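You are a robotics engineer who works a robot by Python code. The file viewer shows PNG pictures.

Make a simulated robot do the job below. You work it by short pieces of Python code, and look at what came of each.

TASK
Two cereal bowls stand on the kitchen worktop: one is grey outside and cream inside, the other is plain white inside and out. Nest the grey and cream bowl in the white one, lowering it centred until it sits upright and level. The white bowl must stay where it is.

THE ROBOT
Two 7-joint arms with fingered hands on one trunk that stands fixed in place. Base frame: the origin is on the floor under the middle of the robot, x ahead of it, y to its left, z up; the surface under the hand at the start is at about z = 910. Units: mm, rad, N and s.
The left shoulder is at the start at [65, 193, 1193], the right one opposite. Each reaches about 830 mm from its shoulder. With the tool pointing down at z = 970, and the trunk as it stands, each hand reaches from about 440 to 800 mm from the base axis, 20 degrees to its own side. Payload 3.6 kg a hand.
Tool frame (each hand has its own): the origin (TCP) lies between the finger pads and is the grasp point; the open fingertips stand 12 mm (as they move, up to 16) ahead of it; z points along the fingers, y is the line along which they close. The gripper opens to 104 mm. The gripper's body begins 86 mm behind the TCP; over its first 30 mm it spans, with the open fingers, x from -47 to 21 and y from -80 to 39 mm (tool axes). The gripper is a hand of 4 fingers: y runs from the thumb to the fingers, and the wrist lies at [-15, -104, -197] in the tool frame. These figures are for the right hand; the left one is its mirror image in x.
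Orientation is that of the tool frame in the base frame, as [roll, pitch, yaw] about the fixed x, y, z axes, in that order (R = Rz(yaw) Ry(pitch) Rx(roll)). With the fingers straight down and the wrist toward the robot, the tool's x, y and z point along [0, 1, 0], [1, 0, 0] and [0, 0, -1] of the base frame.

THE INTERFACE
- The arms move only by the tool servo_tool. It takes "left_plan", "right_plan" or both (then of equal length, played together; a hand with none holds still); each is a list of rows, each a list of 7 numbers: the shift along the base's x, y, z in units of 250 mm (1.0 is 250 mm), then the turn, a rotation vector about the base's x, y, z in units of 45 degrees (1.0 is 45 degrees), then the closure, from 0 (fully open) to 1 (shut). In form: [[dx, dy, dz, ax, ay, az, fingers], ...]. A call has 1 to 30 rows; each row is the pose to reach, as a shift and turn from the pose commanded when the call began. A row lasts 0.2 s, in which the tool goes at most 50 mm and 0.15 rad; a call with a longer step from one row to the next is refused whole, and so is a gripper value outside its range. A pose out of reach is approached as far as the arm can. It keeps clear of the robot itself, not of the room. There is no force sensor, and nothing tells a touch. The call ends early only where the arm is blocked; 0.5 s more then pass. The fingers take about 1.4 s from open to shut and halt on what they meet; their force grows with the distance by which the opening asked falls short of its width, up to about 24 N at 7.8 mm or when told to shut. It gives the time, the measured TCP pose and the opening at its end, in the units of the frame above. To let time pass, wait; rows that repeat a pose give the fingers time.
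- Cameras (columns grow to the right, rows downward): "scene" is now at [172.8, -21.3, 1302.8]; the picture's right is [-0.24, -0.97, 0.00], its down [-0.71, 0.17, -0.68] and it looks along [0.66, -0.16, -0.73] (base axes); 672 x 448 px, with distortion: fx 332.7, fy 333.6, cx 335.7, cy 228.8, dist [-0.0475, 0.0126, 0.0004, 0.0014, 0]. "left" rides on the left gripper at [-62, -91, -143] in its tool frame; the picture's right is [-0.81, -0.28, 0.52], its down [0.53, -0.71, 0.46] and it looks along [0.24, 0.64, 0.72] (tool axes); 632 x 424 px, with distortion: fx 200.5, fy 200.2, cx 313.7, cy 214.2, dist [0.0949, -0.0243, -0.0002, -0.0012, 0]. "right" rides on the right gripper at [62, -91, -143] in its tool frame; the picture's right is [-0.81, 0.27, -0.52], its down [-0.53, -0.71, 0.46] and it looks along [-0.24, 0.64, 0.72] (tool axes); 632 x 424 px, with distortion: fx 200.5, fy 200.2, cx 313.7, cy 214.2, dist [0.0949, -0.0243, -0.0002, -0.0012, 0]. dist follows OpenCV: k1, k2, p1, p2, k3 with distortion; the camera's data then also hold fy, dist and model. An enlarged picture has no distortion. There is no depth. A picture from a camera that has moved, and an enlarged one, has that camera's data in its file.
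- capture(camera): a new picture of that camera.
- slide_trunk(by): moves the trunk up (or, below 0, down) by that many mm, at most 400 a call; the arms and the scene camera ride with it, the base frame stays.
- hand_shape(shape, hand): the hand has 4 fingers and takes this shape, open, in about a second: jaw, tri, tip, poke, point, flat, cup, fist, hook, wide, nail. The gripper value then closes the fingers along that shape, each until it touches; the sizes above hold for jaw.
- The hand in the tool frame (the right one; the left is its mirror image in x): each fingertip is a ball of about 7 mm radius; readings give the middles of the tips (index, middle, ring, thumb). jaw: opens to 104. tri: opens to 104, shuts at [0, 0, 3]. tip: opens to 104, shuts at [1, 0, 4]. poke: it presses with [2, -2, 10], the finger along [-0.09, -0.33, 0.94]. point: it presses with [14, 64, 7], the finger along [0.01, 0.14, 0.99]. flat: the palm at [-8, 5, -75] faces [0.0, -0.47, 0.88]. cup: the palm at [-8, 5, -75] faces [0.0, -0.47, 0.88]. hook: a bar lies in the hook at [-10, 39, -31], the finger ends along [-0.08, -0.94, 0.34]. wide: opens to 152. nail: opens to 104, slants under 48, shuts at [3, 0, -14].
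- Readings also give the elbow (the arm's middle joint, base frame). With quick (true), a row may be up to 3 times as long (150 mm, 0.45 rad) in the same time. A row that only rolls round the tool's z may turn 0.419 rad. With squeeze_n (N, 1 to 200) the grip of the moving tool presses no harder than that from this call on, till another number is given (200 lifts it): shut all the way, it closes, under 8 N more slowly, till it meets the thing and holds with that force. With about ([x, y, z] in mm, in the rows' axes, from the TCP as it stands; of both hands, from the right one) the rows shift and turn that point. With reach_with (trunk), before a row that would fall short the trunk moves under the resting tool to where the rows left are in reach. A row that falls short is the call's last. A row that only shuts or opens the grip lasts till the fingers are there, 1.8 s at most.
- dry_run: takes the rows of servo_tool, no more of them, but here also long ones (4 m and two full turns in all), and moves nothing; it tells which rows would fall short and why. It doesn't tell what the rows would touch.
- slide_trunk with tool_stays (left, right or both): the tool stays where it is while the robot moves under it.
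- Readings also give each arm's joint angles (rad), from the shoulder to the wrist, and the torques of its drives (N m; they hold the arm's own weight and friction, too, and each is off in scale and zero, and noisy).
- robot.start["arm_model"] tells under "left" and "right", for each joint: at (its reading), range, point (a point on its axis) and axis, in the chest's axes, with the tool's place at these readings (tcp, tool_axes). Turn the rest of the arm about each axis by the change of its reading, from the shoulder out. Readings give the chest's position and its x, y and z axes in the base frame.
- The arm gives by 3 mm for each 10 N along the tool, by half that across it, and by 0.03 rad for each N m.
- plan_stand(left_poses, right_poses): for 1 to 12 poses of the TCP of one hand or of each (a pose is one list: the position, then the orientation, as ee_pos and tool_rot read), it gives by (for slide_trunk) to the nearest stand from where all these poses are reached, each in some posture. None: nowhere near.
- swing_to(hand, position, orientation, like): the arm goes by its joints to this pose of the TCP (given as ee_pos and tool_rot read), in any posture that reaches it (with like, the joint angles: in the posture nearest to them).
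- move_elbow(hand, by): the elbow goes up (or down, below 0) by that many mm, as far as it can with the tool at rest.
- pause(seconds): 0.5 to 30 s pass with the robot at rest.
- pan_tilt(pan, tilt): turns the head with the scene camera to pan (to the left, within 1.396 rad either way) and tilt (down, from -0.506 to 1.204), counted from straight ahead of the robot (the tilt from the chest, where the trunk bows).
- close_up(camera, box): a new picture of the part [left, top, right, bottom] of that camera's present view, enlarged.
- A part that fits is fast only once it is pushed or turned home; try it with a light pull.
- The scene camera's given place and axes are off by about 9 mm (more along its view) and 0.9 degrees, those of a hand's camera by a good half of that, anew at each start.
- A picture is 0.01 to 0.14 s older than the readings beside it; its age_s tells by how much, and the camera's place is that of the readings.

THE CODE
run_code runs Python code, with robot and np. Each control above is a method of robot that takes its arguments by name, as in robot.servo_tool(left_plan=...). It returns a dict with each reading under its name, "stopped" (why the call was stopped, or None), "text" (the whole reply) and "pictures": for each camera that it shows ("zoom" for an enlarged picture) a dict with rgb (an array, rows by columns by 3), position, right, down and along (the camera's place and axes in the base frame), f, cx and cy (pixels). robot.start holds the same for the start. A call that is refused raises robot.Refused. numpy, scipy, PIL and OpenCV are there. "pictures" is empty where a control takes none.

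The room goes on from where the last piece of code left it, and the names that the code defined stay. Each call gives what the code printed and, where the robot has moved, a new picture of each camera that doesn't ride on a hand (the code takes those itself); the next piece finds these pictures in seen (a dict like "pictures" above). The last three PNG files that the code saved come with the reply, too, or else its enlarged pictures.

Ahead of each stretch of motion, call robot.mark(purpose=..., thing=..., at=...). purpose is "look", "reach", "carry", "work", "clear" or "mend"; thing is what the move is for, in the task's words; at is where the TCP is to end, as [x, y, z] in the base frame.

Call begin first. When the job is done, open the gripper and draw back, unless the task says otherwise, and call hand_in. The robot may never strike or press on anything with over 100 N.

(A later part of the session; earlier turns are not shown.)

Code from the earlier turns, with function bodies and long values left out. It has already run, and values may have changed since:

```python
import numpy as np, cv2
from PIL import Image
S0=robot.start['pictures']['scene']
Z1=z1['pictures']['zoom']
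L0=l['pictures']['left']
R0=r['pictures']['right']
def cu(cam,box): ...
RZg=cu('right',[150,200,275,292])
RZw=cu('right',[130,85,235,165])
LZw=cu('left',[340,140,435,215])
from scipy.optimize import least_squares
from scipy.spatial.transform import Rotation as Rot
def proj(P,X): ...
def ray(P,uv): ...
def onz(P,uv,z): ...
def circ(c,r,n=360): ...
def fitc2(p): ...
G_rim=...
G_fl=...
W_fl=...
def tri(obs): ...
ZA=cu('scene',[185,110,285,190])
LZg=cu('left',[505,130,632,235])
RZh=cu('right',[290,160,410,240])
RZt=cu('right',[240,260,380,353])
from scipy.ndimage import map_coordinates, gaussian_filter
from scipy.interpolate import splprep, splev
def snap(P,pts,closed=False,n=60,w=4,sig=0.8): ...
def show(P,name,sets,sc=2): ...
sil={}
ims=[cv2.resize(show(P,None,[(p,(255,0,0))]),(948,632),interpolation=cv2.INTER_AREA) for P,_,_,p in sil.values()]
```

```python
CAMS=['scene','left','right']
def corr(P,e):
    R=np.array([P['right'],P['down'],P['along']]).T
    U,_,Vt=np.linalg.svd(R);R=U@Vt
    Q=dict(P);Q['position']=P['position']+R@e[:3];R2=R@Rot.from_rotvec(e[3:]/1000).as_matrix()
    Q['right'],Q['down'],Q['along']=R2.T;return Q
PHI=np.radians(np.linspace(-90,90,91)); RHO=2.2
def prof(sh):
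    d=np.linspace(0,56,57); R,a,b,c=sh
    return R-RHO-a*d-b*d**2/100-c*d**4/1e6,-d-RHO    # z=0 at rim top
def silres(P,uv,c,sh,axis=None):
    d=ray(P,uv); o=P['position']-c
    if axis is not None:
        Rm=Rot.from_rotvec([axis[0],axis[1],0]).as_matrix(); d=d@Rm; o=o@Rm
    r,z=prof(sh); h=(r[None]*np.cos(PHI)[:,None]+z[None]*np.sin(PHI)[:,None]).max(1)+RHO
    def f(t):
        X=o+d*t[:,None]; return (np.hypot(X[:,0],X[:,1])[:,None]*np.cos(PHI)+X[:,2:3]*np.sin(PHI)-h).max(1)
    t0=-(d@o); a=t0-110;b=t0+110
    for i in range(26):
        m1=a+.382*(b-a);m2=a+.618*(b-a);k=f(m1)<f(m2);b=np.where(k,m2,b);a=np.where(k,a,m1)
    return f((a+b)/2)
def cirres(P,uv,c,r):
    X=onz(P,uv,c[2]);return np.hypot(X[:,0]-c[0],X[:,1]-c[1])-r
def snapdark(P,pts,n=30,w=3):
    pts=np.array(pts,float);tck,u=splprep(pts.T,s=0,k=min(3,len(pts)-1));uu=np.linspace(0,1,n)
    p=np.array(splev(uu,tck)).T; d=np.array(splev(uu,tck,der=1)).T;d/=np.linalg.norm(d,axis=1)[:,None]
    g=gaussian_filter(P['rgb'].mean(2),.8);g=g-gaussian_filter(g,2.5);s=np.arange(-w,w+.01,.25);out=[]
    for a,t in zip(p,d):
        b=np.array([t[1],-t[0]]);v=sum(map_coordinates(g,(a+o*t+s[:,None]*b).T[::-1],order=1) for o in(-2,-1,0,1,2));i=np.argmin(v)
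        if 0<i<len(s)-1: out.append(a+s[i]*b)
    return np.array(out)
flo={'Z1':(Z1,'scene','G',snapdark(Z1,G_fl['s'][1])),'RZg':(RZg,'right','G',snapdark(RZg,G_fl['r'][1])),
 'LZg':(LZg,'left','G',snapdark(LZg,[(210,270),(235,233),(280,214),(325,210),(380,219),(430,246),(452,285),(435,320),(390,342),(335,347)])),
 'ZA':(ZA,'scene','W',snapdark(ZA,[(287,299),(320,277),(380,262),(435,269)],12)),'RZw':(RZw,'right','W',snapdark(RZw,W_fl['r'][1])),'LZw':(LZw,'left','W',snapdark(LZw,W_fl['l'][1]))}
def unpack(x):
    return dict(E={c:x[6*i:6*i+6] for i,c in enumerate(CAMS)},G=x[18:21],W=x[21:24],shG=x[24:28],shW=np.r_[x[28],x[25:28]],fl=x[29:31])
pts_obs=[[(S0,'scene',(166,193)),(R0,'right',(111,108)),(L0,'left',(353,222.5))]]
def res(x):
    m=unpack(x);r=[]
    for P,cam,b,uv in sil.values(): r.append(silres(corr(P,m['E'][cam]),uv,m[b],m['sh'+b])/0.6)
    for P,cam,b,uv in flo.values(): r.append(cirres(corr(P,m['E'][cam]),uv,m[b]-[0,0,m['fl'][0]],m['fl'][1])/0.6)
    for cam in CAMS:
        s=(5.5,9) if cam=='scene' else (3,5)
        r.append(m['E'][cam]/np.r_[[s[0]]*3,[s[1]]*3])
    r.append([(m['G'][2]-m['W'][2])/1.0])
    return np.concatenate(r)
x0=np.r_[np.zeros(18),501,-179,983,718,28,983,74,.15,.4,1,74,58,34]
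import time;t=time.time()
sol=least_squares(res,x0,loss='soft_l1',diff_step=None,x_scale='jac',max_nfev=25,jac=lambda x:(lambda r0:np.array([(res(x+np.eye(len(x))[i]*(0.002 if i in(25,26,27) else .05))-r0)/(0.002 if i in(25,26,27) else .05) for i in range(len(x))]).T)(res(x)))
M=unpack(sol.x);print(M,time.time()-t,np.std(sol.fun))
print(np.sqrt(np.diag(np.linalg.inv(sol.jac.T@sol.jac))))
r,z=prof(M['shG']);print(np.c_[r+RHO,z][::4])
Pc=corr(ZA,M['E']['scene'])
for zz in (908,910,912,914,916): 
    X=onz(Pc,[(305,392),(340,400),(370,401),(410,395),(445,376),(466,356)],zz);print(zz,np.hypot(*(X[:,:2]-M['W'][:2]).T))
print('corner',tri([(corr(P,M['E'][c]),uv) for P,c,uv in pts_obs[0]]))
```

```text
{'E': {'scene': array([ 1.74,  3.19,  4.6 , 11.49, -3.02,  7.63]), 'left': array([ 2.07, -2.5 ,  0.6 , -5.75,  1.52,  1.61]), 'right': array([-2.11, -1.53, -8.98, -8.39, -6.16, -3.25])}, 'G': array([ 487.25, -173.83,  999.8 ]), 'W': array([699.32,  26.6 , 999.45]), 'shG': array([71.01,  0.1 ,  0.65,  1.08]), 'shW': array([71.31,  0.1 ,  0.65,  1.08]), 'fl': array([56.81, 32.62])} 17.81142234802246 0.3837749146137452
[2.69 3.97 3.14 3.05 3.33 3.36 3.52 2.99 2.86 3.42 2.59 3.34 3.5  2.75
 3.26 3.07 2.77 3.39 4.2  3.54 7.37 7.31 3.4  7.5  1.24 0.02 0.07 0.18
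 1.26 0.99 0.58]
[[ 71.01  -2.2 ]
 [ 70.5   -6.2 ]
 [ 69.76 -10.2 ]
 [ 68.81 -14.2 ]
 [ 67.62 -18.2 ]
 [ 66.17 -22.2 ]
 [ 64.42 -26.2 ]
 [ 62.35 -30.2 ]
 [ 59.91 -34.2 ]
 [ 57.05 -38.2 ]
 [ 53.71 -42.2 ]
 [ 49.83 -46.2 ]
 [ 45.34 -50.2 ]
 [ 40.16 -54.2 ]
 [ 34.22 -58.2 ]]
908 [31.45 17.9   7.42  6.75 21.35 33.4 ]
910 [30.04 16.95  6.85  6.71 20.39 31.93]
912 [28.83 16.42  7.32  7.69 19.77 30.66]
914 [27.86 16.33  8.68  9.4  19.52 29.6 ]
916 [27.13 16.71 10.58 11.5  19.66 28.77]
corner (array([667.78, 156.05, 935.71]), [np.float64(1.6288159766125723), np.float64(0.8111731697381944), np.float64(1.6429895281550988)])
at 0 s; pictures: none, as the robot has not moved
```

```python
foot=[(305,392),(340,400),(370,401),(410,395),(445,376),(466,356)]
def unpack(x):
    return dict(E={c:x[6*i:6*i+6] for i,c in enumerate(CAMS)},G=x[18:21],W=x[21:24],shG=x[24:28],shW=np.r_[x[28],x[25:28]],fl=x[29:31],zt=x[31],rf=x[32],corner=x[33:35])
ZT_SIG=4
def res(x):
    m=unpack(x);r=[]
    for P,cam,b,uv in sil.values():
        Q=corr(P,m['E'][cam]); r.append(silres(Q,uv,m[b],m['sh'+b])/np.linalg.norm(Q['position']-m[b])/0.0015)
    for P,cam,b,uv in flo.values():
        Q=corr(P,m['E'][cam]); r.append(cirres(Q,uv,m[b]-[0,0,m['fl'][0]],m['fl'][1])/np.linalg.norm(Q['position']-m[b])/0.0015)
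    r.append(cirres(corr(ZA,m['E']['scene']),foot,np.r_[m['W'][:2],m['zt']],m['rf'])/1.0)
    for P,c,uv in pts_obs[0]: r.append((proj(corr(P,m['E'][c]),np.r_[m['corner'],m['zt']])[0]-uv)/1.0)
    for cam in CAMS:
        s=(5.5,9) if cam=='scene' else (3,5)
        r.append(m['E'][cam]/np.r_[[s[0]]*3,[s[1]]*3])
    r.append([(m['G'][2]-m['W'][2])/1.0,(m['zt']-910)/ZT_SIG])
    return np.concatenate(r)
def jacf(res,small=(25,26,27)):
    def J(x):
        r0=res(x);out=[]
        for i in range(len(x)):
            h=0.002 if i in small else .05; y=x.copy();y[i]+=h;out.append((res(y)-r0)/h)
        return np.array(out).T
    return J
x0=np.r_[np.zeros(18),501,-179,983,718,28,983,74,.1,.6,1,74,58,34,910,36,685,163]
sol=least_squares(res,x0,loss='soft_l1',x_scale='jac',max_nfev=12,jac=jacf(res))
M=unpack(sol.x);print(M,np.std(sol.fun))
print(np.sqrt(np.diag(np.linalg.inv(sol.jac.T@sol.jac))))
r,z=prof(M['shG']);print(np.c_[r+RHO,z][::4]); print(sol.fun[-32:])
```

```text
{'E': {'scene': array([-0.39,  0.06,  4.24, -0.  , -0.39,  8.47]), 'left': array([-1.45, -0.51,  4.17,  0.3 , -3.52, -2.91]), 'right': array([ 0.01,  0.52, -0.43, -1.13, -0.27, -4.11])}, 'G': array([ 500.34, -179.21,  983.07]), 'W': array([718.94,  28.73, 983.46]), 'shG': array([73.77,  0.11,  0.62,  1.09]), 'shW': array([74.13,  0.11,  0.62,  1.09]), 'fl': array([58.3 , 33.82]), 'zt': np.float64(914.7916739061952), 'rf': np.float64(27.123343200163323), 'corner': array([688.86, 164.85])} 1.040079972758391
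[2.53 3.02 2.81 4.   3.31 3.28 2.94 2.31 2.8  3.36 3.28 3.41 2.62 2.33
 2.51 3.03 2.75 3.35 3.28 2.63 4.97 5.32 2.86 5.04 0.87 0.03 0.11 0.29
 0.89 0.7  0.41 5.76 7.82 5.66 4.26]
[[ 73.77  -2.2 ]
 [ 73.24  -6.2 ]
 [ 72.5  -10.2 ]
 [ 71.56 -14.2 ]
 [ 70.38 -18.2 ]
 [ 68.96 -22.2 ]
 [ 67.25 -26.2 ]
 [ 65.22 -30.2 ]
 [ 62.82 -34.2 ]
 [ 60.01 -38.2 ]
 [ 56.74 -42.2 ]
 [ 52.92 -46.2 ]
 [ 48.51 -50.2 ]
 [ 43.41 -54.2 ]
 [ 37.54 -58.2 ]]
[ 6.93  6.07  6.29  7.29  6.21  6.18  0.86 -0.35 -0.16 -0.03 -0.65  0.47
 -0.07  0.01  0.77 -0.   -0.04  0.94 -0.48 -0.17  1.39  0.06 -0.7  -0.58
  0.    0.17 -0.14 -0.23 -0.05 -0.82 -0.39  1.2 ]
at 0 s; pictures: none, as the robot has not moved
```

```python
x0=sol.x.copy();x0[32]=34
sol=least_squares(res,x0,loss='soft_l1',x_scale='jac',max_nfev=10,jac=jacf(res));M=unpack(sol.x);print(M,np.std(sol.fun))
def RPY(r): return Rot.from_euler('xyz',r)
def grasp(c,az,tau=13,depth=6.5,rad=70.8):
    # TCP pose for a pinch on the rim at azimuth az (deg); c = centre of the rim's top
    u=np.array([np.cos(np.radians(az)),np.sin(np.radians(az)),0]);t=np.radians(tau);up=np.array([0,0,1.])
    y=-u*np.cos(t)+up*np.sin(t);z=-u*np.sin(t)-up*np.cos(t)
    return np.array(c)+u*rad-up*depth,Rot.from_matrix(np.c_[np.cross(y,z),y,z])
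CMD={h:(np.array(robot.start[h+'_ee_pos'],float),RPY(robot.start[h+'_tool_rot'])) for h in('left','right')}
def row(h,p,R,g):
    p0,R0_=CMD[h];return [*((p-p0)/250),*((R*R0_.inv()).as_rotvec()/(np.pi/4)),g]
G=M['G'];W=M['W']
for a0,a1 in ((-20,0),(0,0),(-30,-10),(-10,15)):
    wp=[(G+[0,0,60],a0),(G,a0),(G+[0,0,95],a0),(W+[0,0,95],a1),(W+[0,0,18],a1)]
    pl={h:[row(h,*grasp(c,a+s*90),0.55) for c,a in wp] for h,s in(('left',1),('right',-1))}
    try:
        d=robot.dry_run(left_plan=pl['left'],right_plan=pl['right']);print(a0,a1,d['text'])
    except robot.Refused as e: print('ref',e)
```

```text
{'E': {'scene': array([ 1.83, 10.41,  6.53, 10.59, -3.3 ,  7.52]), 'left': array([-1.17, -0.71,  5.17, -6.57,  0.48,  1.7 ]), 'right': array([ 0.82,  1.25, -4.24, -8.74, -5.68, -3.68])}, 'G': array([ 494.63, -178.27,  982.14]), 'W': array([714.52,  29.53, 981.58]), 'shG': array([73.63,  0.11,  0.61,  0.99]), 'shW': array([73.99,  0.11,  0.61,  0.99]), 'fl': array([58.8 , 33.82]), 'zt': np.float64(912.7424068059007), 'rf': np.float64(33.372978378749565), 'corner': array([683.83, 165.77])} 0.34053546337503515
-20 0 left hand would fall short: row 4, 5 (row 4: the arm is stretched; short by 131.0 mm and 0.157 rad; no clear posture reaches the last pose from here; with reach_with the robot looks for a place from which the rows are in reach)
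right hand would fall short: row 4, 5 (row 4: joint 2 at its end (1 is at the shoulder); short by 119.0 mm and 0.14 rad; no clear posture reaches the last pose from here; with reach_with the robot looks for a place from which the rows are in reach)
left fingertips at the last pose, as now bent (base frame): [[710.0, 45.0, 1003.0], [727.0, 43.0, 1003.0], [744.0, 43.0, 1007.0], [716.0, 159.0, 978.0]]
right fingertips at the last pose, as now bent (base frame): [[709.0, 16.0, 1003.0], [726.0, 17.0, 1003.0], [743.0, 16.0, 1006.0], [715.0, -99.0, 978.0]]
0 0 left hand would fall short: row 4, 5 (row 4: the arm is stretched; short by 89.0 mm and 0.0 rad; no clear posture reaches the last pose from here; with reach_with the robot looks for a place from which the rows are in reach)
right hand would fall short: row 4, 5 (row 4: joint 2 at its end (1 is at the shoulder); short by 146.0 mm and 0.0 rad; no clear posture reaches the last pose from here; with reach_with the robot looks for a place from which the rows are in reach)
left fingertips at the last pose, as now bent (base frame): [[710.0, 45.0, 1003.0], [727.0, 43.0, 1003.0], [744.0, 43.0, 1007.0], [716.0, 159.0, 978.0]]
right fingertips at the last pose, as now bent (base frame): [[709.0, 16.0, 1003.0], [726.0, 17.0, 1003.0], [743.0, 16.0, 1006.0], [715.0, -99.0, 978.0]]
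-30 -10 left hand would fall short: row 4, 5 (row 4: the arm is stretched; short by 226.0 mm and 0.262 rad; no clear posture reaches the last pose from here; with reach_with the robot looks for a place from which the rows are in reach)
right hand would fall short: row 4, 5 (row 4: joint 2 at its end (1 is at the shoulder); short by 86.0 mm and 0.105 rad; no clear posture reaches the last pose from here; it does with the tool turned by [-0.087, -0.506, -0.122] rad about the base axes; with reach_with the robot looks for a place from which the rows are in reach)
left fingertips at the last pose, as now bent (base frame): [[713.0, 45.0, 1003.0], [729.0, 41.0, 1003.0], [746.0, 38.0, 1007.0], [739.0, 157.0, 978.0]]
right fingertips at the last pose, as now bent (base frame): [[707.0, 17.0, 1003.0], [724.0, 15.0, 1003.0], [740.0, 11.0, 1006.0], [693.0, -97.0, 978.0]]
-10 15 left hand would fall short: row 4, 5 (row 4: the arm is stretched; short by 21.0 mm and 0.035 rad; the last pose is in reach with the trunk moved by -50.0 mm; with reach_with the robot looks for a place from which the rows are in reach)
right hand would fall short: row 4, 5 (row 4: joint 2 at its end (1 is at the shoulder); short by 167.0 mm and 0.227 rad; no clear posture reaches the last pose from here; with reach_with the robot looks for a place from which the rows are in reach)
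left fingertips at the last pose, as now bent (base frame): [[707.0, 43.0, 1003.0], [724.0, 46.0, 1003.0], [740.0, 50.0, 1007.0], [683.0, 154.0, 978.0]]
right fingertips at the last pose, as now bent (base frame): [[713.0, 15.0, 1003.0], [729.0, 20.0, 1003.0], [746.0, 24.0, 1006.0], [748.0, -94.0, 978.0]]
at 0 s; pictures: scene
```

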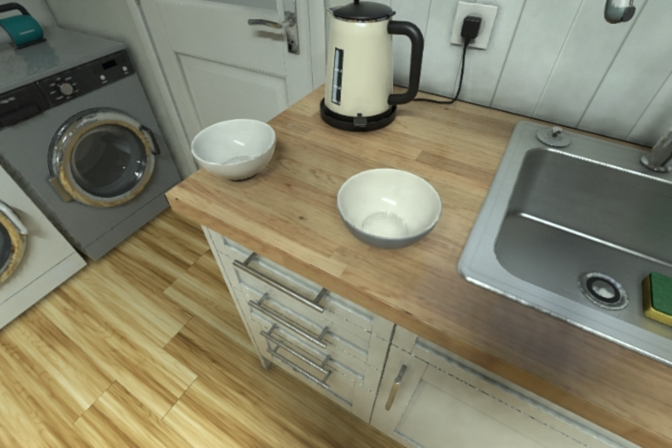

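```python
AM=robot.start['arm_model']
CH=[np.array(robot.start['chest position']),np.array(robot.start['chest axes']).T]
def fk(h,q):
    m=AM[h];R=np.eye(3);t=np.zeros(3);pts=[];ax=[]
    for i in range(7):
        p=np.array(m['point'][i]);a=np.array(m['axis'][i]);a=a/np.linalg.norm(a)
        pts.append(R@p+t);ax.append(R@a)
        Ri=Rot.from_rotvec(a*(q[i]-m['at'][i])).as_matrix();t=t+R@(p-Ri@p);R=R@Ri
    tcp=R@np.array(m['tcp'])+t;T=R@np.array(m['tool_axes']).T
    return CH[0]+CH[1]@tcp,Rot.from_matrix(CH[1]@T),np.array(pts)@CH[1].T+CH[0],np.array(ax)@CH[1].T
def ik(h,p,R,q0,w=.02,it=80):
    rg=np.array(AM[h]['range']);q=np.array(q0,float)
    for k in range(it):
        P_,R_,pts,ax=fk(h,q);e=np.r_[(p-P_)/300,(R*R_.inv()).as_rotvec()]
        J=np.vstack([np.cross(ax,P_-pts).T/300,ax.T]);Ji=J.T@np.linalg.inv(J@J.T+1e-3*np.eye(6))
        dq=Ji@e+(np.eye(7)-Ji@J)@(np.array(q0)-q)*w
        dq*=min(1,.3/max(abs(dq).max(),1e-9));q=np.clip(q+dq,rg[:,0]+.02,rg[:,1]-.02)
        if np.linalg.norm(e)<1e-3:break
    return q,np.linalg.norm(e)
for h in('left','right'):
    p,R,pts,ax=fk(h,AM[h]['at']);print(h,p,R.as_euler('xyz'),pts,np.linalg.norm(pts[3]-pts[1]),np.linalg.norm(pts[5]-pts[3]))
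def grasp(c,az,side,pitch=30,tau=13,depth=6.5,rad=70.8):
    u=np.array([np.cos(np.radians(az)),np.sin(np.radians(az)),0]);t=np.radians(tau);up=np.array([0,0,1.])
    y=-u*np.cos(t)+up*np.sin(t);z=-u*np.sin(t)-up*np.cos(t)
    R=Rot.from_matrix(np.c_[np.cross(y,z),y,z])*Rot.from_euler('y',side*np.radians(pitch))
    return np.array(c)+u*rad-up*depth,R
print(grasp(W,90,1)[1].as_matrix(),grasp(W,-90,-1)[1].as_matrix())
for pitch in (0,10,20,30,40):
  for off in (90,100,110):
    o=[]
    for h,s in(('left',1),('right',-1)):
        for c,a in((G,-20),(W+[0,0,18],2),(W+[0,0,95],2)):
            p,R=grasp(c,a+s*off,s,pitch);wr=p+R.apply([15*s,-104,-197]);o.append(np.linalg.norm(wr-[65,193*s,1193]))
    ps=robot.plan_stand(**{h+'_poses':[[*p,*R.as_euler('xyz')] for p,R in[grasp(c,a+s*off,s,pitch) for c,a in((G,-20),(W+[0,0,18],2),(W+[0,0,95],2))]] for h,s in(('left',1),('right',-1))})
    print(pitch,off,np.round(o),ps['text'])
```

```text
left [ 448.85  159.9  1265.75] [-3.14  0.    1.57] [[  64.77  124.7  1194.03]
 [  64.77  192.7  1194.03]
 [ 122.21  261.5  1220.97]
 [ 269.1   403.9  1302.84]
 [ 307.65  339.8  1364.03]
 [ 344.4   174.9  1463.05]
 [ 377.51  174.9  1419.18]] 313.3603453639125 289.4438663658362
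right [ 433.71 -265.3  1239.97] [3.14 0.   1.57] [[  64.77 -124.5  1194.03]
 [  64.77 -192.5  1194.03]
 [  64.1  -267.5  1250.11]
 [  88.36 -434.3  1391.94]
 [ 172.84 -397.   1420.48]
 [ 329.26 -280.3  1437.28]
 [ 362.33 -280.3  1393.32]] 313.3545870420441 289.4864792612222
[[ 0.87 -0.    0.5 ]
 [ 0.11 -0.97 -0.19]
 [ 0.49  0.22 -0.84]] [[-0.87 -0.    0.5 ]
 [ 0.11  0.97  0.19]
 [-0.49  0.22 -0.84]]
0 90 [548. 660. 661. 420. 673. 674.] by: None
0 100 [510. 622. 623. 383. 635. 636.] by: None
0 110 [473. 585. 586. 346. 598. 599.] by: None
10 90 [514. 626. 626. 386. 638. 639.] by: None
10 100 [477. 588. 589. 349. 601. 602.] by: None
10 110 [441. 552. 553. 312. 566. 566.] by: -100.0
20 90 [481. 592. 592. 354. 605. 605.] by: None
20 100 [444. 555. 555. 317. 568. 568.] by: -100.0
20 110 [411. 521. 521. 282. 535. 535.] by: -100.0
30 90 [450. 561. 559. 324. 574. 572.] by: -100.0
30 100 [415. 525. 523. 288. 538. 537.] by: -100.0
30 110 [385. 493. 492. 255. 507. 506.] by: 0.0
40 90 [424. 533. 529. 300. 546. 542.] by: -100.0
40 100 [391. 498. 494. 264. 512. 508.] by: -200.0
40 110 [364. 470. 465. 235. 484. 480.] by: 100.0
at 0 s; pictures: scene
```

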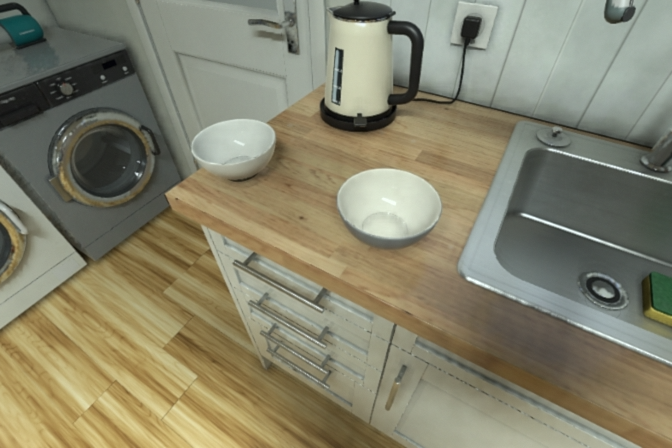

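```python
rng=np.random.default_rng(0)
def allsol(h,p,R,n=40):
    rg=np.array(AM[h]['range']);out=[]
    for i in range(n):
        q0=rng.uniform(rg[:,0],rg[:,1]);q,e=ik(h,p,R,q0,0,60)
        if e<2e-3: out.append((min((q-rg[:,0]).min(),(rg[:,1]-q).min()),q))
    return sorted(out,key=lambda t:-t[0])
for h,s in(('left',1),('right',-1)):
    for nm,c,a in(('G',G,-20),('W',W+[0,0,18],2)):
        p,R=grasp(c,a+s*95,s,25)
        S=allsol(h,p,R);print(h,nm,len(S))
        for m,q in S[:7]: print('   ',round(m,2),q,fk(h,q)[2][3])
        print(robot.plan_stand(**{h+'_poses':[[*p,*R.as_euler('xyz')]]})['text'])
```

```text
left G 12
    0.85 [ 1.95  0.46 -1.67  1.67  1.82 -0.51 -0.92] [ 356.57  304.48 1170.51]
    0.81 [ 1.59  0.41 -1.19  1.67  1.48 -0.87 -0.88] [ 339.04  292.45 1079.89]
    0.68 [ 1.36  0.27 -0.85  1.67 -1.86  1.14  2.2 ] [ 317.63  256.23 1020.18]
    0.62 [ 1.3   0.22 -0.76  1.67 -1.92  1.22  2.17] [ 309.91  240.61 1004.8 ]
    0.41 [ 2.31  0.34 -2.16  1.67 -0.32  0.22  1.5 ] [ 359.46  273.58 1263.42]
    0.35 [ 2.35  0.31 -2.22  1.67 -0.06  0.21  1.27] [ 358.56  266.45 1274.29]
    0.33 [ 1.11 -0.08 -0.39  1.67 -2.21  1.56  1.99] [275.01 157.75 964.29]
by: 0.0
left W 22
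    0.94 [ 1.89  0.54 -1.44  0.97 -1.01  0.81  1.73] [ 345.46  327.44 1158.56]
    0.92 [ 1.81  0.52 -1.26  0.97 -1.18  0.88  1.78] [ 344.35  324.13 1141.5 ]
    0.91 [ 1.75  0.5  -1.14  0.97  1.85 -0.93 -1.34] [ 343.66  320.19 1129.52]
    0.87 [ 1.69  0.47 -0.98  0.97 -1.42  0.99  1.82] [ 343.07  313.33 1115.31]
    0.84 [ 1.64  0.44 -0.86  0.97  1.61 -1.05 -1.32] [ 342.67  305.92 1103.74]
    0.81 [ 1.61  0.41 -0.75  0.97 -1.62  1.1   1.82] [ 342.53  298.37 1094.62]
    0.81 [ 1.6   0.4  -0.74  0.97 -1.63  1.11  1.82] [ 342.52  297.54 1093.72]
by: -100.0
right G 22
    0.3 [ 0.02  2.   -0.03  2.22  2.18  0.02 -1.09] [ 145.39 -476.46 1299.17]
    0.3 [ 0.72  1.48 -0.44  2.22  1.44 -0.52 -0.58] [ 100.82 -502.08 1161.63]
    0.3 [ 0.91  1.51 -0.65  2.22  1.44 -0.49 -0.57] [ 102.41 -502.67 1170.21]
    0.3 [ 0.02  1.98 -0.02  2.22  0.55 -0.01  0.54] [ 143.05 -478.82 1294.45]
    0.3 [ 0.02  1.98 -0.02  2.22  0.42 -0.01  0.66] [ 143.23 -478.64 1294.82]
    0.3 [ 0.47  1.33 -0.1   2.22 -1.74  0.68  2.52] [  94.88 -494.88 1117.55]
    0.3 [ 0.45  1.09  0.06  2.22 -1.8   0.94  2.45] [  93.75 -469.51 1050.45]
by: 0.0
right W 18
    0.79 [ 1.97  0.39 -1.62  0.85 -0.8   0.78  1.63] [ 364.08 -283.37 1175.22]
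    0.79 [ 1.99  0.39 -1.67  0.85 -0.74  0.76  1.61] [ 364.44 -283.03 1179.98]
    0.74 [ 1.74  0.33 -1.03  0.85  1.75 -0.99 -1.38] [ 359.9  -271.22 1124.05]
    0.73 [ 1.74  0.33 -1.03  0.85  1.74 -0.99 -1.38] [ 359.84 -270.86 1123.41]
    0.71 [ 2.06  0.37 -1.85  0.85 -0.53  0.72  1.52] [ 365.61 -280.18 1195.85]
    0.71 [ 1.71  0.31 -0.92  0.85  1.65 -1.03 -1.37] [ 359.12 -265.8  1115.42]
    0.62 [ 1.61  0.22 -0.6   0.85 -1.78  1.17  1.76] [ 356.86 -243.51 1092.65]
by: -100.0
at 0 s; pictures: scene
```

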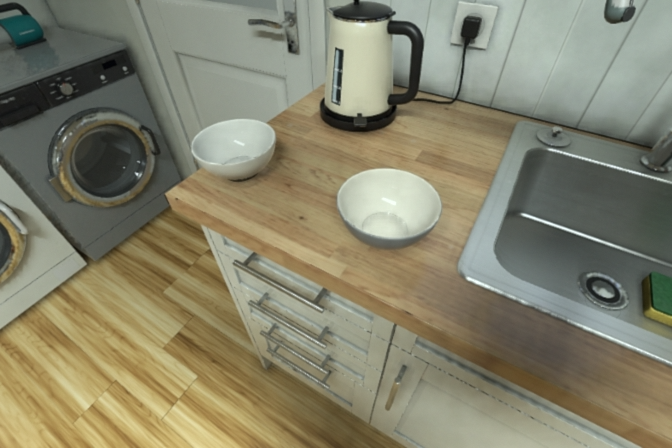

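```python
def short(t): return ' | '.join(l[:150] for l in t.split('\n') if 'fingertips' not in l)
for pitch,off in ((25,95),(30,90),(35,90),(30,95)):
  for a0,a1 in ((-20,2),(0,2),(-10,-5),(10,5),(-35,-5)):
    wp=[(G+[0,0,60],a0),(G,a0),(G+[0,0,95],a0),(W+[0,0,95],a1),(W+[0,0,18],a1)]
    pl={h:[row(h,*grasp(c,a+s*off,s,pitch),0.55) for c,a in wp] for h,s in(('left',1),('right',-1))}
    try:
        d=robot.dry_run(left_plan=pl['left'],right_plan=pl['right']);print(pitch,off,a0,a1,short(d['text']))
    except robot.Refused as e: print('ref',e)
print(d.keys())
```

```text
25 95 -20 2 right hand would fall short: row 4, 5 (row 4: joint 2 at its end (1 is at the shoulder); short by 42.0 mm and 0.052 rad; another posture of the arm re
25 95 0 2 right hand would fall short: row 4, 5 (row 4: joint 2 at its end (1 is at the shoulder); short by 44.0 mm and 0.0 rad; another posture of the arm reac
25 95 -10 -5 right hand would fall short: row 4, 5 (row 4: joint 2 at its end (1 is at the shoulder); short by 30.0 mm and 0.0 rad; another posture of the arm reac
25 95 10 5 right hand would fall short: row 4, 5 (row 4: joint 2 at its end (1 is at the shoulder); short by 56.0 mm and 0.017 rad; another posture of the arm re
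25 95 -35 -5 right hand would fall short: row 4, 5 (row 4: joint 2 at its end (1 is at the shoulder); short by 27.0 mm and 0.052 rad; another posture of the arm re
30 90 -20 2 right hand would fall short: row 4, 5 (row 4: joint 2 at its end (1 is at the shoulder); short by 41.0 mm and 0.052 rad; another posture of the arm re
30 90 0 2 right hand would fall short: row 4, 5 (row 4: joint 2 at its end (1 is at the shoulder); short by 45.0 mm and 0.0 rad; another posture of the arm reac
30 90 -10 -5 right hand would fall short: row 4, 5 (row 4: joint 2 at its end (1 is at the shoulder); short by 28.0 mm and 0.0 rad; another posture of the arm reac
30 90 10 5 right hand would fall short: row 4, 5 (row 4: joint 2 at its end (1 is at the shoulder); short by 57.0 mm and 0.017 rad; another posture of the arm re
30 90 -35 -5 right hand would fall short: row 4, 5 (row 4: joint 2 at its end (1 is at the shoulder); short by 25.0 mm and 0.035 rad; another posture of the arm re
35 90 -20 2 right hand would fall short: row 4, 5 (row 4: joint 2 at its end (1 is at the shoulder); short by 29.0 mm and 0.035 rad; another posture of the arm re
35 90 0 2 right hand would fall short: row 4, 5 (row 4: joint 2 at its end (1 is at the shoulder); short by 31.0 mm and 0.0 rad; another posture of the arm reac
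35 90 -10 -5 right hand would fall short: row 4, 5 (row 4: joint 2 at its end (1 is at the shoulder); short by 17.0 mm and 0.0 rad; another posture of the arm reac
35 90 10 5 right hand would fall short: row 4, 5 (row 4: joint 2 at its end (1 is at the shoulder); short by 43.0 mm and 0.017 rad; another posture of the arm re
35 90 -35 -5 right hand would fall short: row 4, 5 (row 4: joint 2 at its end (1 is at the shoulder); short by 14.0 mm and 0.017 rad; another posture of the arm re
30 95 -20 2 every row is in reach
30 95 0 2 right hand would fall short: row 4, 5 (row 4: joint 2 at its end (1 is at the shoulder); short by 32.0 mm and 0.0 rad; another posture of the arm reac
30 95 -10 -5 right hand would fall short: row 4, 5 (row 4: joint 2 at its end (1 is at the shoulder); short by 19.0 mm and 0.0 rad; another posture of the arm reac
30 95 10 5 right hand would fall short: row 4, 5 (row 4: joint 2 at its end (1 is at the shoulder); short by 43.0 mm and 0.017 rad; another posture of the arm re
30 95 -35 -5 right hand would fall short: row 4, 5 (row 4: joint 2 at its end (1 is at the shoulder); short by 17.0 mm and 0.035 rad; another posture of the arm re
dict_keys(['stopped', 'text', 'right hand would fall short', 'left fingertips at the last pose, as now bent (base frame)', 'right fingertips at the last pose, as now bent (base frame)', 'pictures'])
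at 0 s; pictures: scene
```

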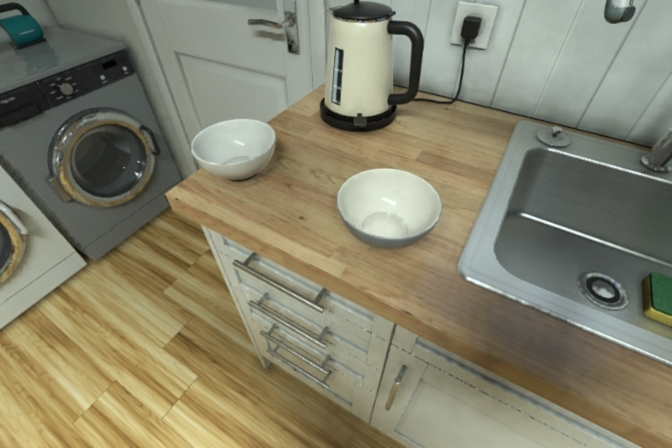

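```python
PITCH,OFF=28,93;A0,A1=-15,-2
pR,RR=grasp(G+[0,0,110],A0-OFF,-1,PITCH)
qs=np.array(AM['right']['at'])
for seed in ([0.7,1.15,-0.3,2.2,1.45,-0.9,-0.6],[1.0,1.1,-0.6,2.2,1.45,-0.9,-0.6],[0.6,0.95,-0.1,2.2,1.45,-1.1,-0.6]):
    q,e=ik('right',pR,RR,seed,0.0);print(q,e,fk('right',q)[2][[3,5]])
    for t in np.linspace(0,1,6):
        p,R,pts,_=fk('right',qs+(q-qs)*t);print('    ',p,pts[3],pts[5])
    qq=q
    for c,a in((G,A0),(G+[0,0,95],A0),((G+W)/2+[0,0,105],(A0+A1)/2),(W+[0,0,95],A1),(W+[0,0,18],A1)):
        qq,e=ik('right',*grasp(c,a-OFF,-1,PITCH),qq,0);print('  path',qq,round(e,4),fk('right',qq)[2][[3,5]].ravel())
print('tap base',onz(R0,[(403,342)],912),onz(S0,[(652,165)],912))
d=ray(S0,[(620,18)])[0];print([S0['position']+d*t for t in(500,600,700,800)])
T=cu('scene',[520,0,672,190])
```

```text
[ 0.85  1.33 -0.1   2.16  1.7  -0.97 -0.74] 8.556744995512076e-05 [[ 121.46 -494.76 1133.88]
 [ 353.26 -356.66 1238.77]]
     [ 433.71 -265.3  1239.97] [  88.36 -434.3  1391.94] [ 329.26 -280.3  1437.28]
     [ 432.78 -299.29 1211.53] [  78.68 -466.65 1345.14] [ 326.04 -329.09 1405.9 ]
     [ 436.11 -315.46 1176.41] [  76.83 -489.55 1293.07] [ 326.5  -362.32 1365.76]
     [ 444.73 -312.02 1139.99] [  83.49 -502.11 1238.53] [ 331.63 -378.14 1321.37]
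     [ 457.86 -288.43 1107.96] [  98.62 -503.87 1184.5 ] [ 341.1  -376.01 1277.55]
     [ 472.75 -245.61 1085.64] [ 121.46 -494.76 1133.88] [ 353.26 -356.66 1238.77]
  path [ 0.5   1.28 -0.1   2.15  1.56 -0.73 -0.9 ] 0.0005 [  97.9  -490.69 1103.61  353.26 -356.67 1128.76]
  path [ 0.8   1.37 -0.12  2.17  1.7  -0.89 -0.77] 0.0001 [ 113.99 -497.53 1141.85  353.26 -356.66 1223.77]
  path [ 1.43  0.77 -0.57  1.76  1.41 -1.19 -0.8 ] 0.0002 [ 273.97 -397.67 1082.99  484.31 -267.62 1233.48]
  path [ 1.72  0.3  -0.71  1.01  1.4  -1.15 -1.18] 0.0001 [ 360.84 -266.56 1122.93  616.9  -176.1  1223.19]
  path [ 1.58  0.3  -0.72  1.    1.39 -1.05 -1.28] 0.0007 [ 348.82 -265.92 1083.95  616.9  -176.11 1146.18]
[ 1.    1.45 -0.33  2.16  1.77 -0.84 -0.77] 0.00021802351492462559 [[ 112.3  -501.23 1169.18]
 [ 353.26 -356.66 1238.76]]
     [ 433.71 -265.3  1239.97] [  88.36 -434.3  1391.94] [ 329.26 -280.3  1437.28]
     [ 432.7  -301.59 1212.38] [  73.84 -463.47 1351.13] [ 324.96 -330.46 1406.34]
     [ 435.94 -318.88 1177.72] [  68.57 -485.32 1305.52] [ 324.59 -364.65 1366.32]
     [ 444.76 -315.29 1141.38] [  73.37 -499.14 1257.98] [ 329.67 -380.64 1321.79]
     [ 458.15 -290.45 1109.03] [  88.23 -504.48 1211.56] [ 339.91 -377.69 1277.76]
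     [ 472.75 -245.61 1085.64] [ 112.3  -501.23 1169.18] [ 353.26 -356.66 1238.76]
  path [ 0.73  1.45 -0.44  2.15  1.66 -0.54 -0.91] 0.0001 [ 103.53 -500.87 1154.12  353.26 -356.67 1128.76]
  path [ 0.91  1.46 -0.29  2.17  1.76 -0.79 -0.79] 0.0 [ 109.1  -501.54 1167.21  353.26 -356.66 1223.76]
  path [ 1.43  0.77 -0.57  1.76  1.41 -1.19 -0.8 ] 0.0001 [ 273.98 -397.65 1082.96  484.31 -267.62 1233.48]
  path [ 1.72  0.3  -0.71  1.01  1.4  -1.15 -1.18] 0.0001 [ 360.84 -266.55 1122.92  616.9  -176.1  1223.19]
  path [ 1.58  0.3  -0.72  1.    1.39 -1.05 -1.28] 0.0007 [ 348.82 -265.9  1083.93  616.9  -176.11 1146.18]
[ 0.83  1.13  0.04  2.16  1.59 -1.19 -0.73] 3.415736524409746e-05 [[ 141.18 -474.55 1080.88]
 [ 353.26 -356.66 1238.77]]
     [ 433.71 -265.3  1239.97] [  88.36 -434.3  1391.94] [ 329.26 -280.3  1437.28]
     [ 430.02 -303.41 1211.75] [  79.83 -472.21 1334.48] [ 323.5  -333.36 1406.23]
     [ 431.87 -321.49 1175.24] [  80.74 -496.04 1270.18] [ 322.86 -368.68 1364.85]
     [ 440.57 -317.71 1137.38] [  91.77 -504.54 1203.47] [ 328.33 -384.28 1319.13]
     [ 455.23 -291.9  1105.33] [ 112.44 -497.26 1138.93] [ 339.22 -379.82 1275.25]
     [ 472.75 -245.61 1085.64] [ 141.18 -474.55 1080.88] [ 353.26 -356.66 1238.77]
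  path [ 0.49  1.01  0.08  2.15  1.44 -1.02 -0.92] 0.0001 [ 100.26 -457.57 1030.71  353.26 -356.67 1128.76]
  path [ 0.77  1.12  0.06  2.17  1.57 -1.15 -0.75] 0.0 [ 133.99 -474.34 1075.86  353.26 -356.66 1223.77]
  path [ 1.4   0.73 -0.51  1.76  1.38 -1.24 -0.8 ] 0.0001 [ 276.31 -389.7  1073.38  484.31 -267.62 1233.48]
  path [ 1.7   0.28 -0.66  1.01  1.36 -1.18 -1.18] 0.0001 [ 360.92 -262.15 1118.93  616.9  -176.1  1223.19]
  path [ 1.57  0.28 -0.67  1.    1.35 -1.08 -1.28] 0.0007 [ 348.35 -261.56 1079.98  616.9  -176.11 1146.18]
tap base [[ 538.44 -754.66  912.  ]] [[ 547.27 -778.53  912.  ]]
[array([ 480.78, -403.77, 1208.67]), array([ 542.38, -480.27, 1189.84]), array([ 603.98, -556.76, 1171.01]), array([ 665.58, -633.25, 1152.19])]
scene [520, 0, 672, 190] (448, 672, 3) 748.9 -140.2 536.3 [ 172.8  -21.3 1302.8] [ 0.66 -0.16 -0.73]
at 0 s; pictures: 060_zoom.png
```

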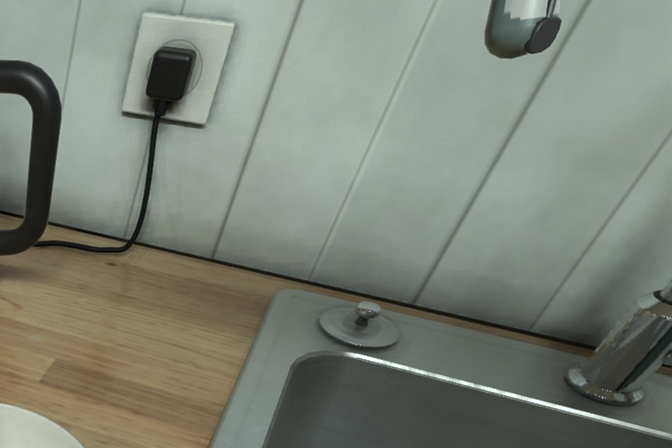

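```python
robot.mark(purpose='reach',thing='grey and cream bowl',at=[float(v) for v in grasp(G,A0-OFF,-1,PITCH)[0]])
for h in('right','left'):
    r=robot.hand_shape(shape='tri',hand=h)
print(r['text'])
like,e=ik('right',pR,RR,[0.7,1.1,-0.1,2.2,1.5,-1.0,-0.6],0.0);print(like)
r=robot.swing_to(hand='right',position=[float(v) for v in pR],orientation=[float(v) for v in RR.as_euler('xyz')],like=[float(v) for v in like])
print(r['text']);ST=r
R1=robot.capture(camera='right')['pictures']['right'];Image.fromarray(R1['rgb']).resize((1264,848),Image.LANCZOS).save('R1.png')
```

```text
clock: 1.8
left_ee_pos: [447.0, 158.4, 1264.6]
left_tool_rot: [-3.14, 0.001, 1.571]
left_gripper_width: 102.4
left_shape: tri
left_fingertips: [[-8.2, 57.0, 3.3], [9.1, 59.0, 4.2], [25.0, -8.5, -51.6], [0.3, -59.3, 3.0]]
left_joint angles: [2.463, 0.826, -1.154, 1.937, 1.531, -1.866, 1.077]
left_joint torques: [11.79, -2.03, 5.29, -2.56, -0.74, 0.21, -0.19]
left_elbow: [267.5, 403.5, 1304.5]
right_ee_pos: [433.2, -265.2, 1238.9]
right_tool_rot: [3.141, -0.001, 1.571]
right_gripper_width: 102.3
right_shape: tri
right_fingertips: [[7.7, 58.2, 2.5], [-9.1, 59.3, 4.5], [-24.5, -6.8, -54.9], [0.5, -60.7, 2.1]]
right_joint angles: [0.466, 2.213, 0.482, 2.016, 1.95, -1.147, 0.712]
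right_joint torques: [7.23, 6.18, 4.28, -5.1, -0.46, 0.8, 0.11]
right_elbow: [91.5, -435.4, 1389.9]
trunk travel left (down, up): [-425.0, 111.0]
chest position: [46.8, 0.1, 1202.8]
chest axes: [[0.8987, 0.0, -0.4386], [0.0, 1.0, 0.0], [0.4386, 0.0, 0.8987]]
head pan, tilt: [-0.243, 0.817]
[ 0.83  1.21 -0.01  2.16  1.63 -1.09 -0.73]
clock: 4.2
left_ee_pos: [446.9, 158.4, 1264.8]
left_tool_rot: [-3.14, 0.001, 1.571]
left_gripper_width: 102.4
left_shape: tri
left_fingertips: [[-8.2, 57.0, 3.3], [9.1, 59.0, 4.2], [25.0, -7.1, -55.2], [0.4, -59.0, 2.2]]
left_joint angles: [2.468, 0.824, -1.152, 1.934, 1.532, -1.869, 1.075]
left_joint torques: [11.49, -1.82, 5.27, -2.43, -0.75, 0.22, -0.15]
left_elbow: [269.9, 402.7, 1301.1]
right_ee_pos: [472.4, -245.7, 1084.9]
right_tool_rot: [2.887, 0.478, 2.705]
right_gripper_width: 102.3
right_shape: tri
right_fingertips: [[7.7, 58.2, 2.5], [-9.1, 59.3, 4.5], [-24.5, -6.8, -54.9], [0.5, -60.7, 2.1]]
right_joint angles: [0.84, 1.22, -0.014, 2.164, 1.632, -1.091, -0.723]
right_joint torques: [9.26, 6.99, 4.88, 1.08, 0.01, 1.34, 0.2]
right_elbow: [132.6, -488.8, 1099.8]
trunk travel left (down, up): [-425.0, 111.0]
chest position: [46.9, 0.4, 1200.8]
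chest axes: [[0.8978, 0.0001, -0.4403], [0.0, 1.0, 0.0], [0.4403, 0.0, 0.8978]]
head pan, tilt: [-0.243, 0.817]
at 4 s; pictures: scene, R1.png
```

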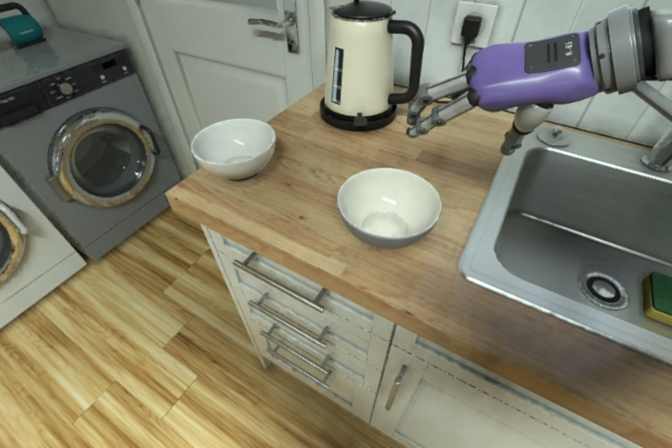

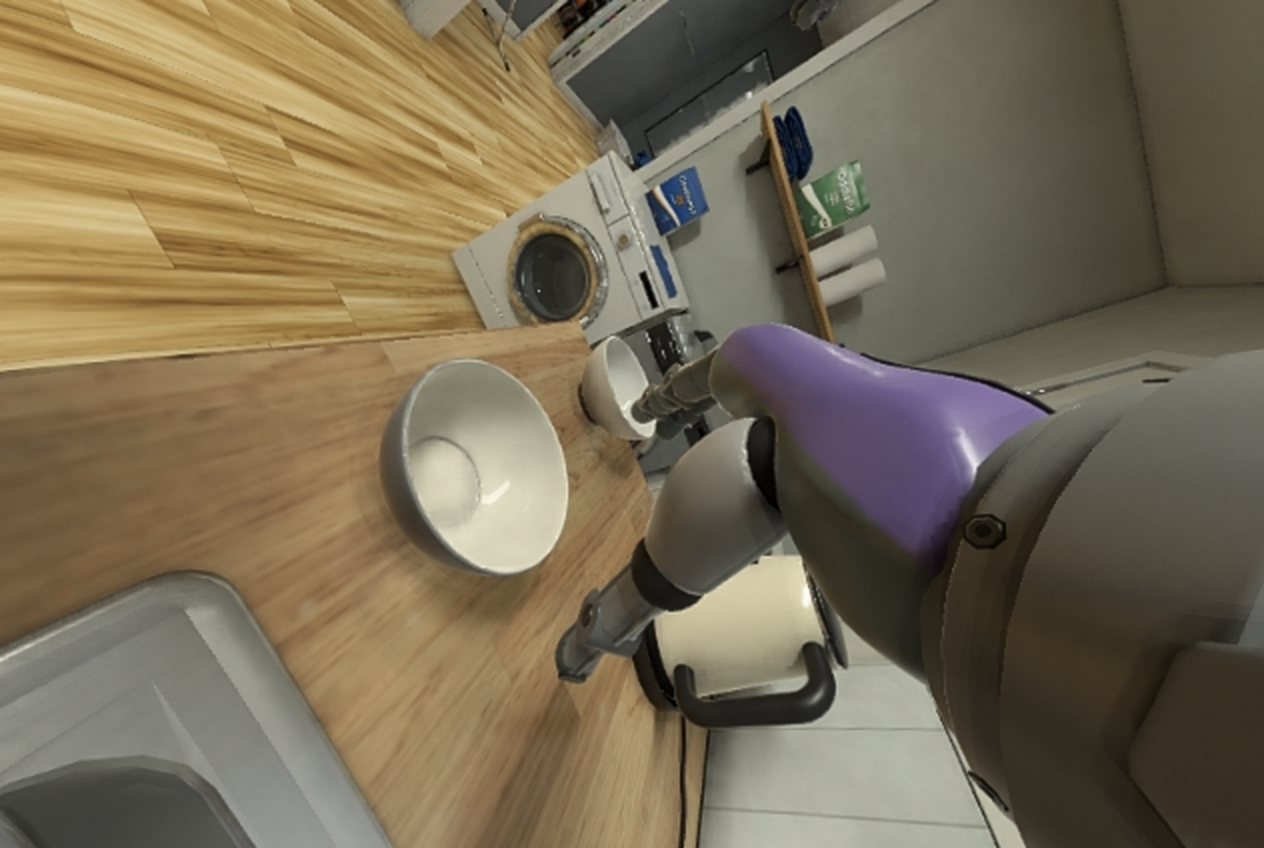

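```python
from scipy.spatial import ConvexHull
def surf(c,sh,axis=None):
    r,z=prof(sh);h=r[None]*np.cos(PHI)[:,None]+z[None]*np.sin(PHI)[:,None];i=h.argmax(1)
    pr=np.c_[r[i]+RHO*np.cos(PHI),z[i]+RHO*np.sin(PHI)];a=np.linspace(0,2*np.pi,180,endpoint=False)
    X=np.stack([pr[:,:1]*np.cos(a),pr[:,:1]*np.sin(a),pr[:,1:]+0*a],-1).reshape(-1,3)
    if axis is not None: X=Rot.from_rotvec([axis[0],axis[1],0]).apply(X)
    return X+c
def outline(Q,c,sh,n=24,axis=None):
    p=proj(Q,surf(c,sh,axis));hv=p[ConvexHull(p).vertices];hv=np.vstack([hv,hv[:1]])
    s=np.r_[0,np.cumsum(np.linalg.norm(np.diff(hv,axis=0),axis=1))];t=np.linspace(0,s[-1],n,endpoint=False)
    return np.c_[np.interp(t,s,hv[:,0]),np.interp(t,s,hv[:,1])]
def zoom_on(cam,P,c,sh,mg=8):
    o=outline(corr(P,M['E'][cam]),c,sh);H,Wd=P['rgb'].shape[:2]
    box=[int(max(0,o[:,0].min()-mg)),int(max(0,o[:,1].min()-mg)),int(min(Wd,o[:,0].max()+mg)),int(min(H,o[:,1].max()+mg))]
    return robot.close_up(camera=cam,box=box)['pictures']['zoom']
R1g=zoom_on('right',R1,M['G'],M['shG']);R1w=zoom_on('right',R1,M['W'],M['shW'])
for Z,b,nm in((R1g,'G','a.png'),(R1w,'W','b.png')):
    show(Z,nm,[(outline(corr(Z,M['E']['right']),M[b],M['sh'+b],60),(255,0,0)),(proj(corr(Z,M['E']['right']),circ(M[b]-[0,0,M['fl'][0]],M['fl'][1],40)),(0,0,255))])
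SH=cu('scene',[395,70,545,170])
def tips(st,h): return np.array(st[h+'_ee_pos'])+RPY(st[h+'_tool_rot']).apply(np.array(st[h+'_fingertips']))
show(SH,'c.png',[(proj(corr(SH,M['E']['scene']),tips(ST,'right')),(255,0,0)),(proj(SH,tips(ST,'right')),(0,255,0))]);
```

```text
scene [395, 70, 545, 170] (448, 672, 3) 1440.0 -256.2 702.5 [ 173.1  -21.3 1301.5] [ 0.66 -0.16 -0.73]
at 4 s; pictures: a.png, b.png, c.png
```

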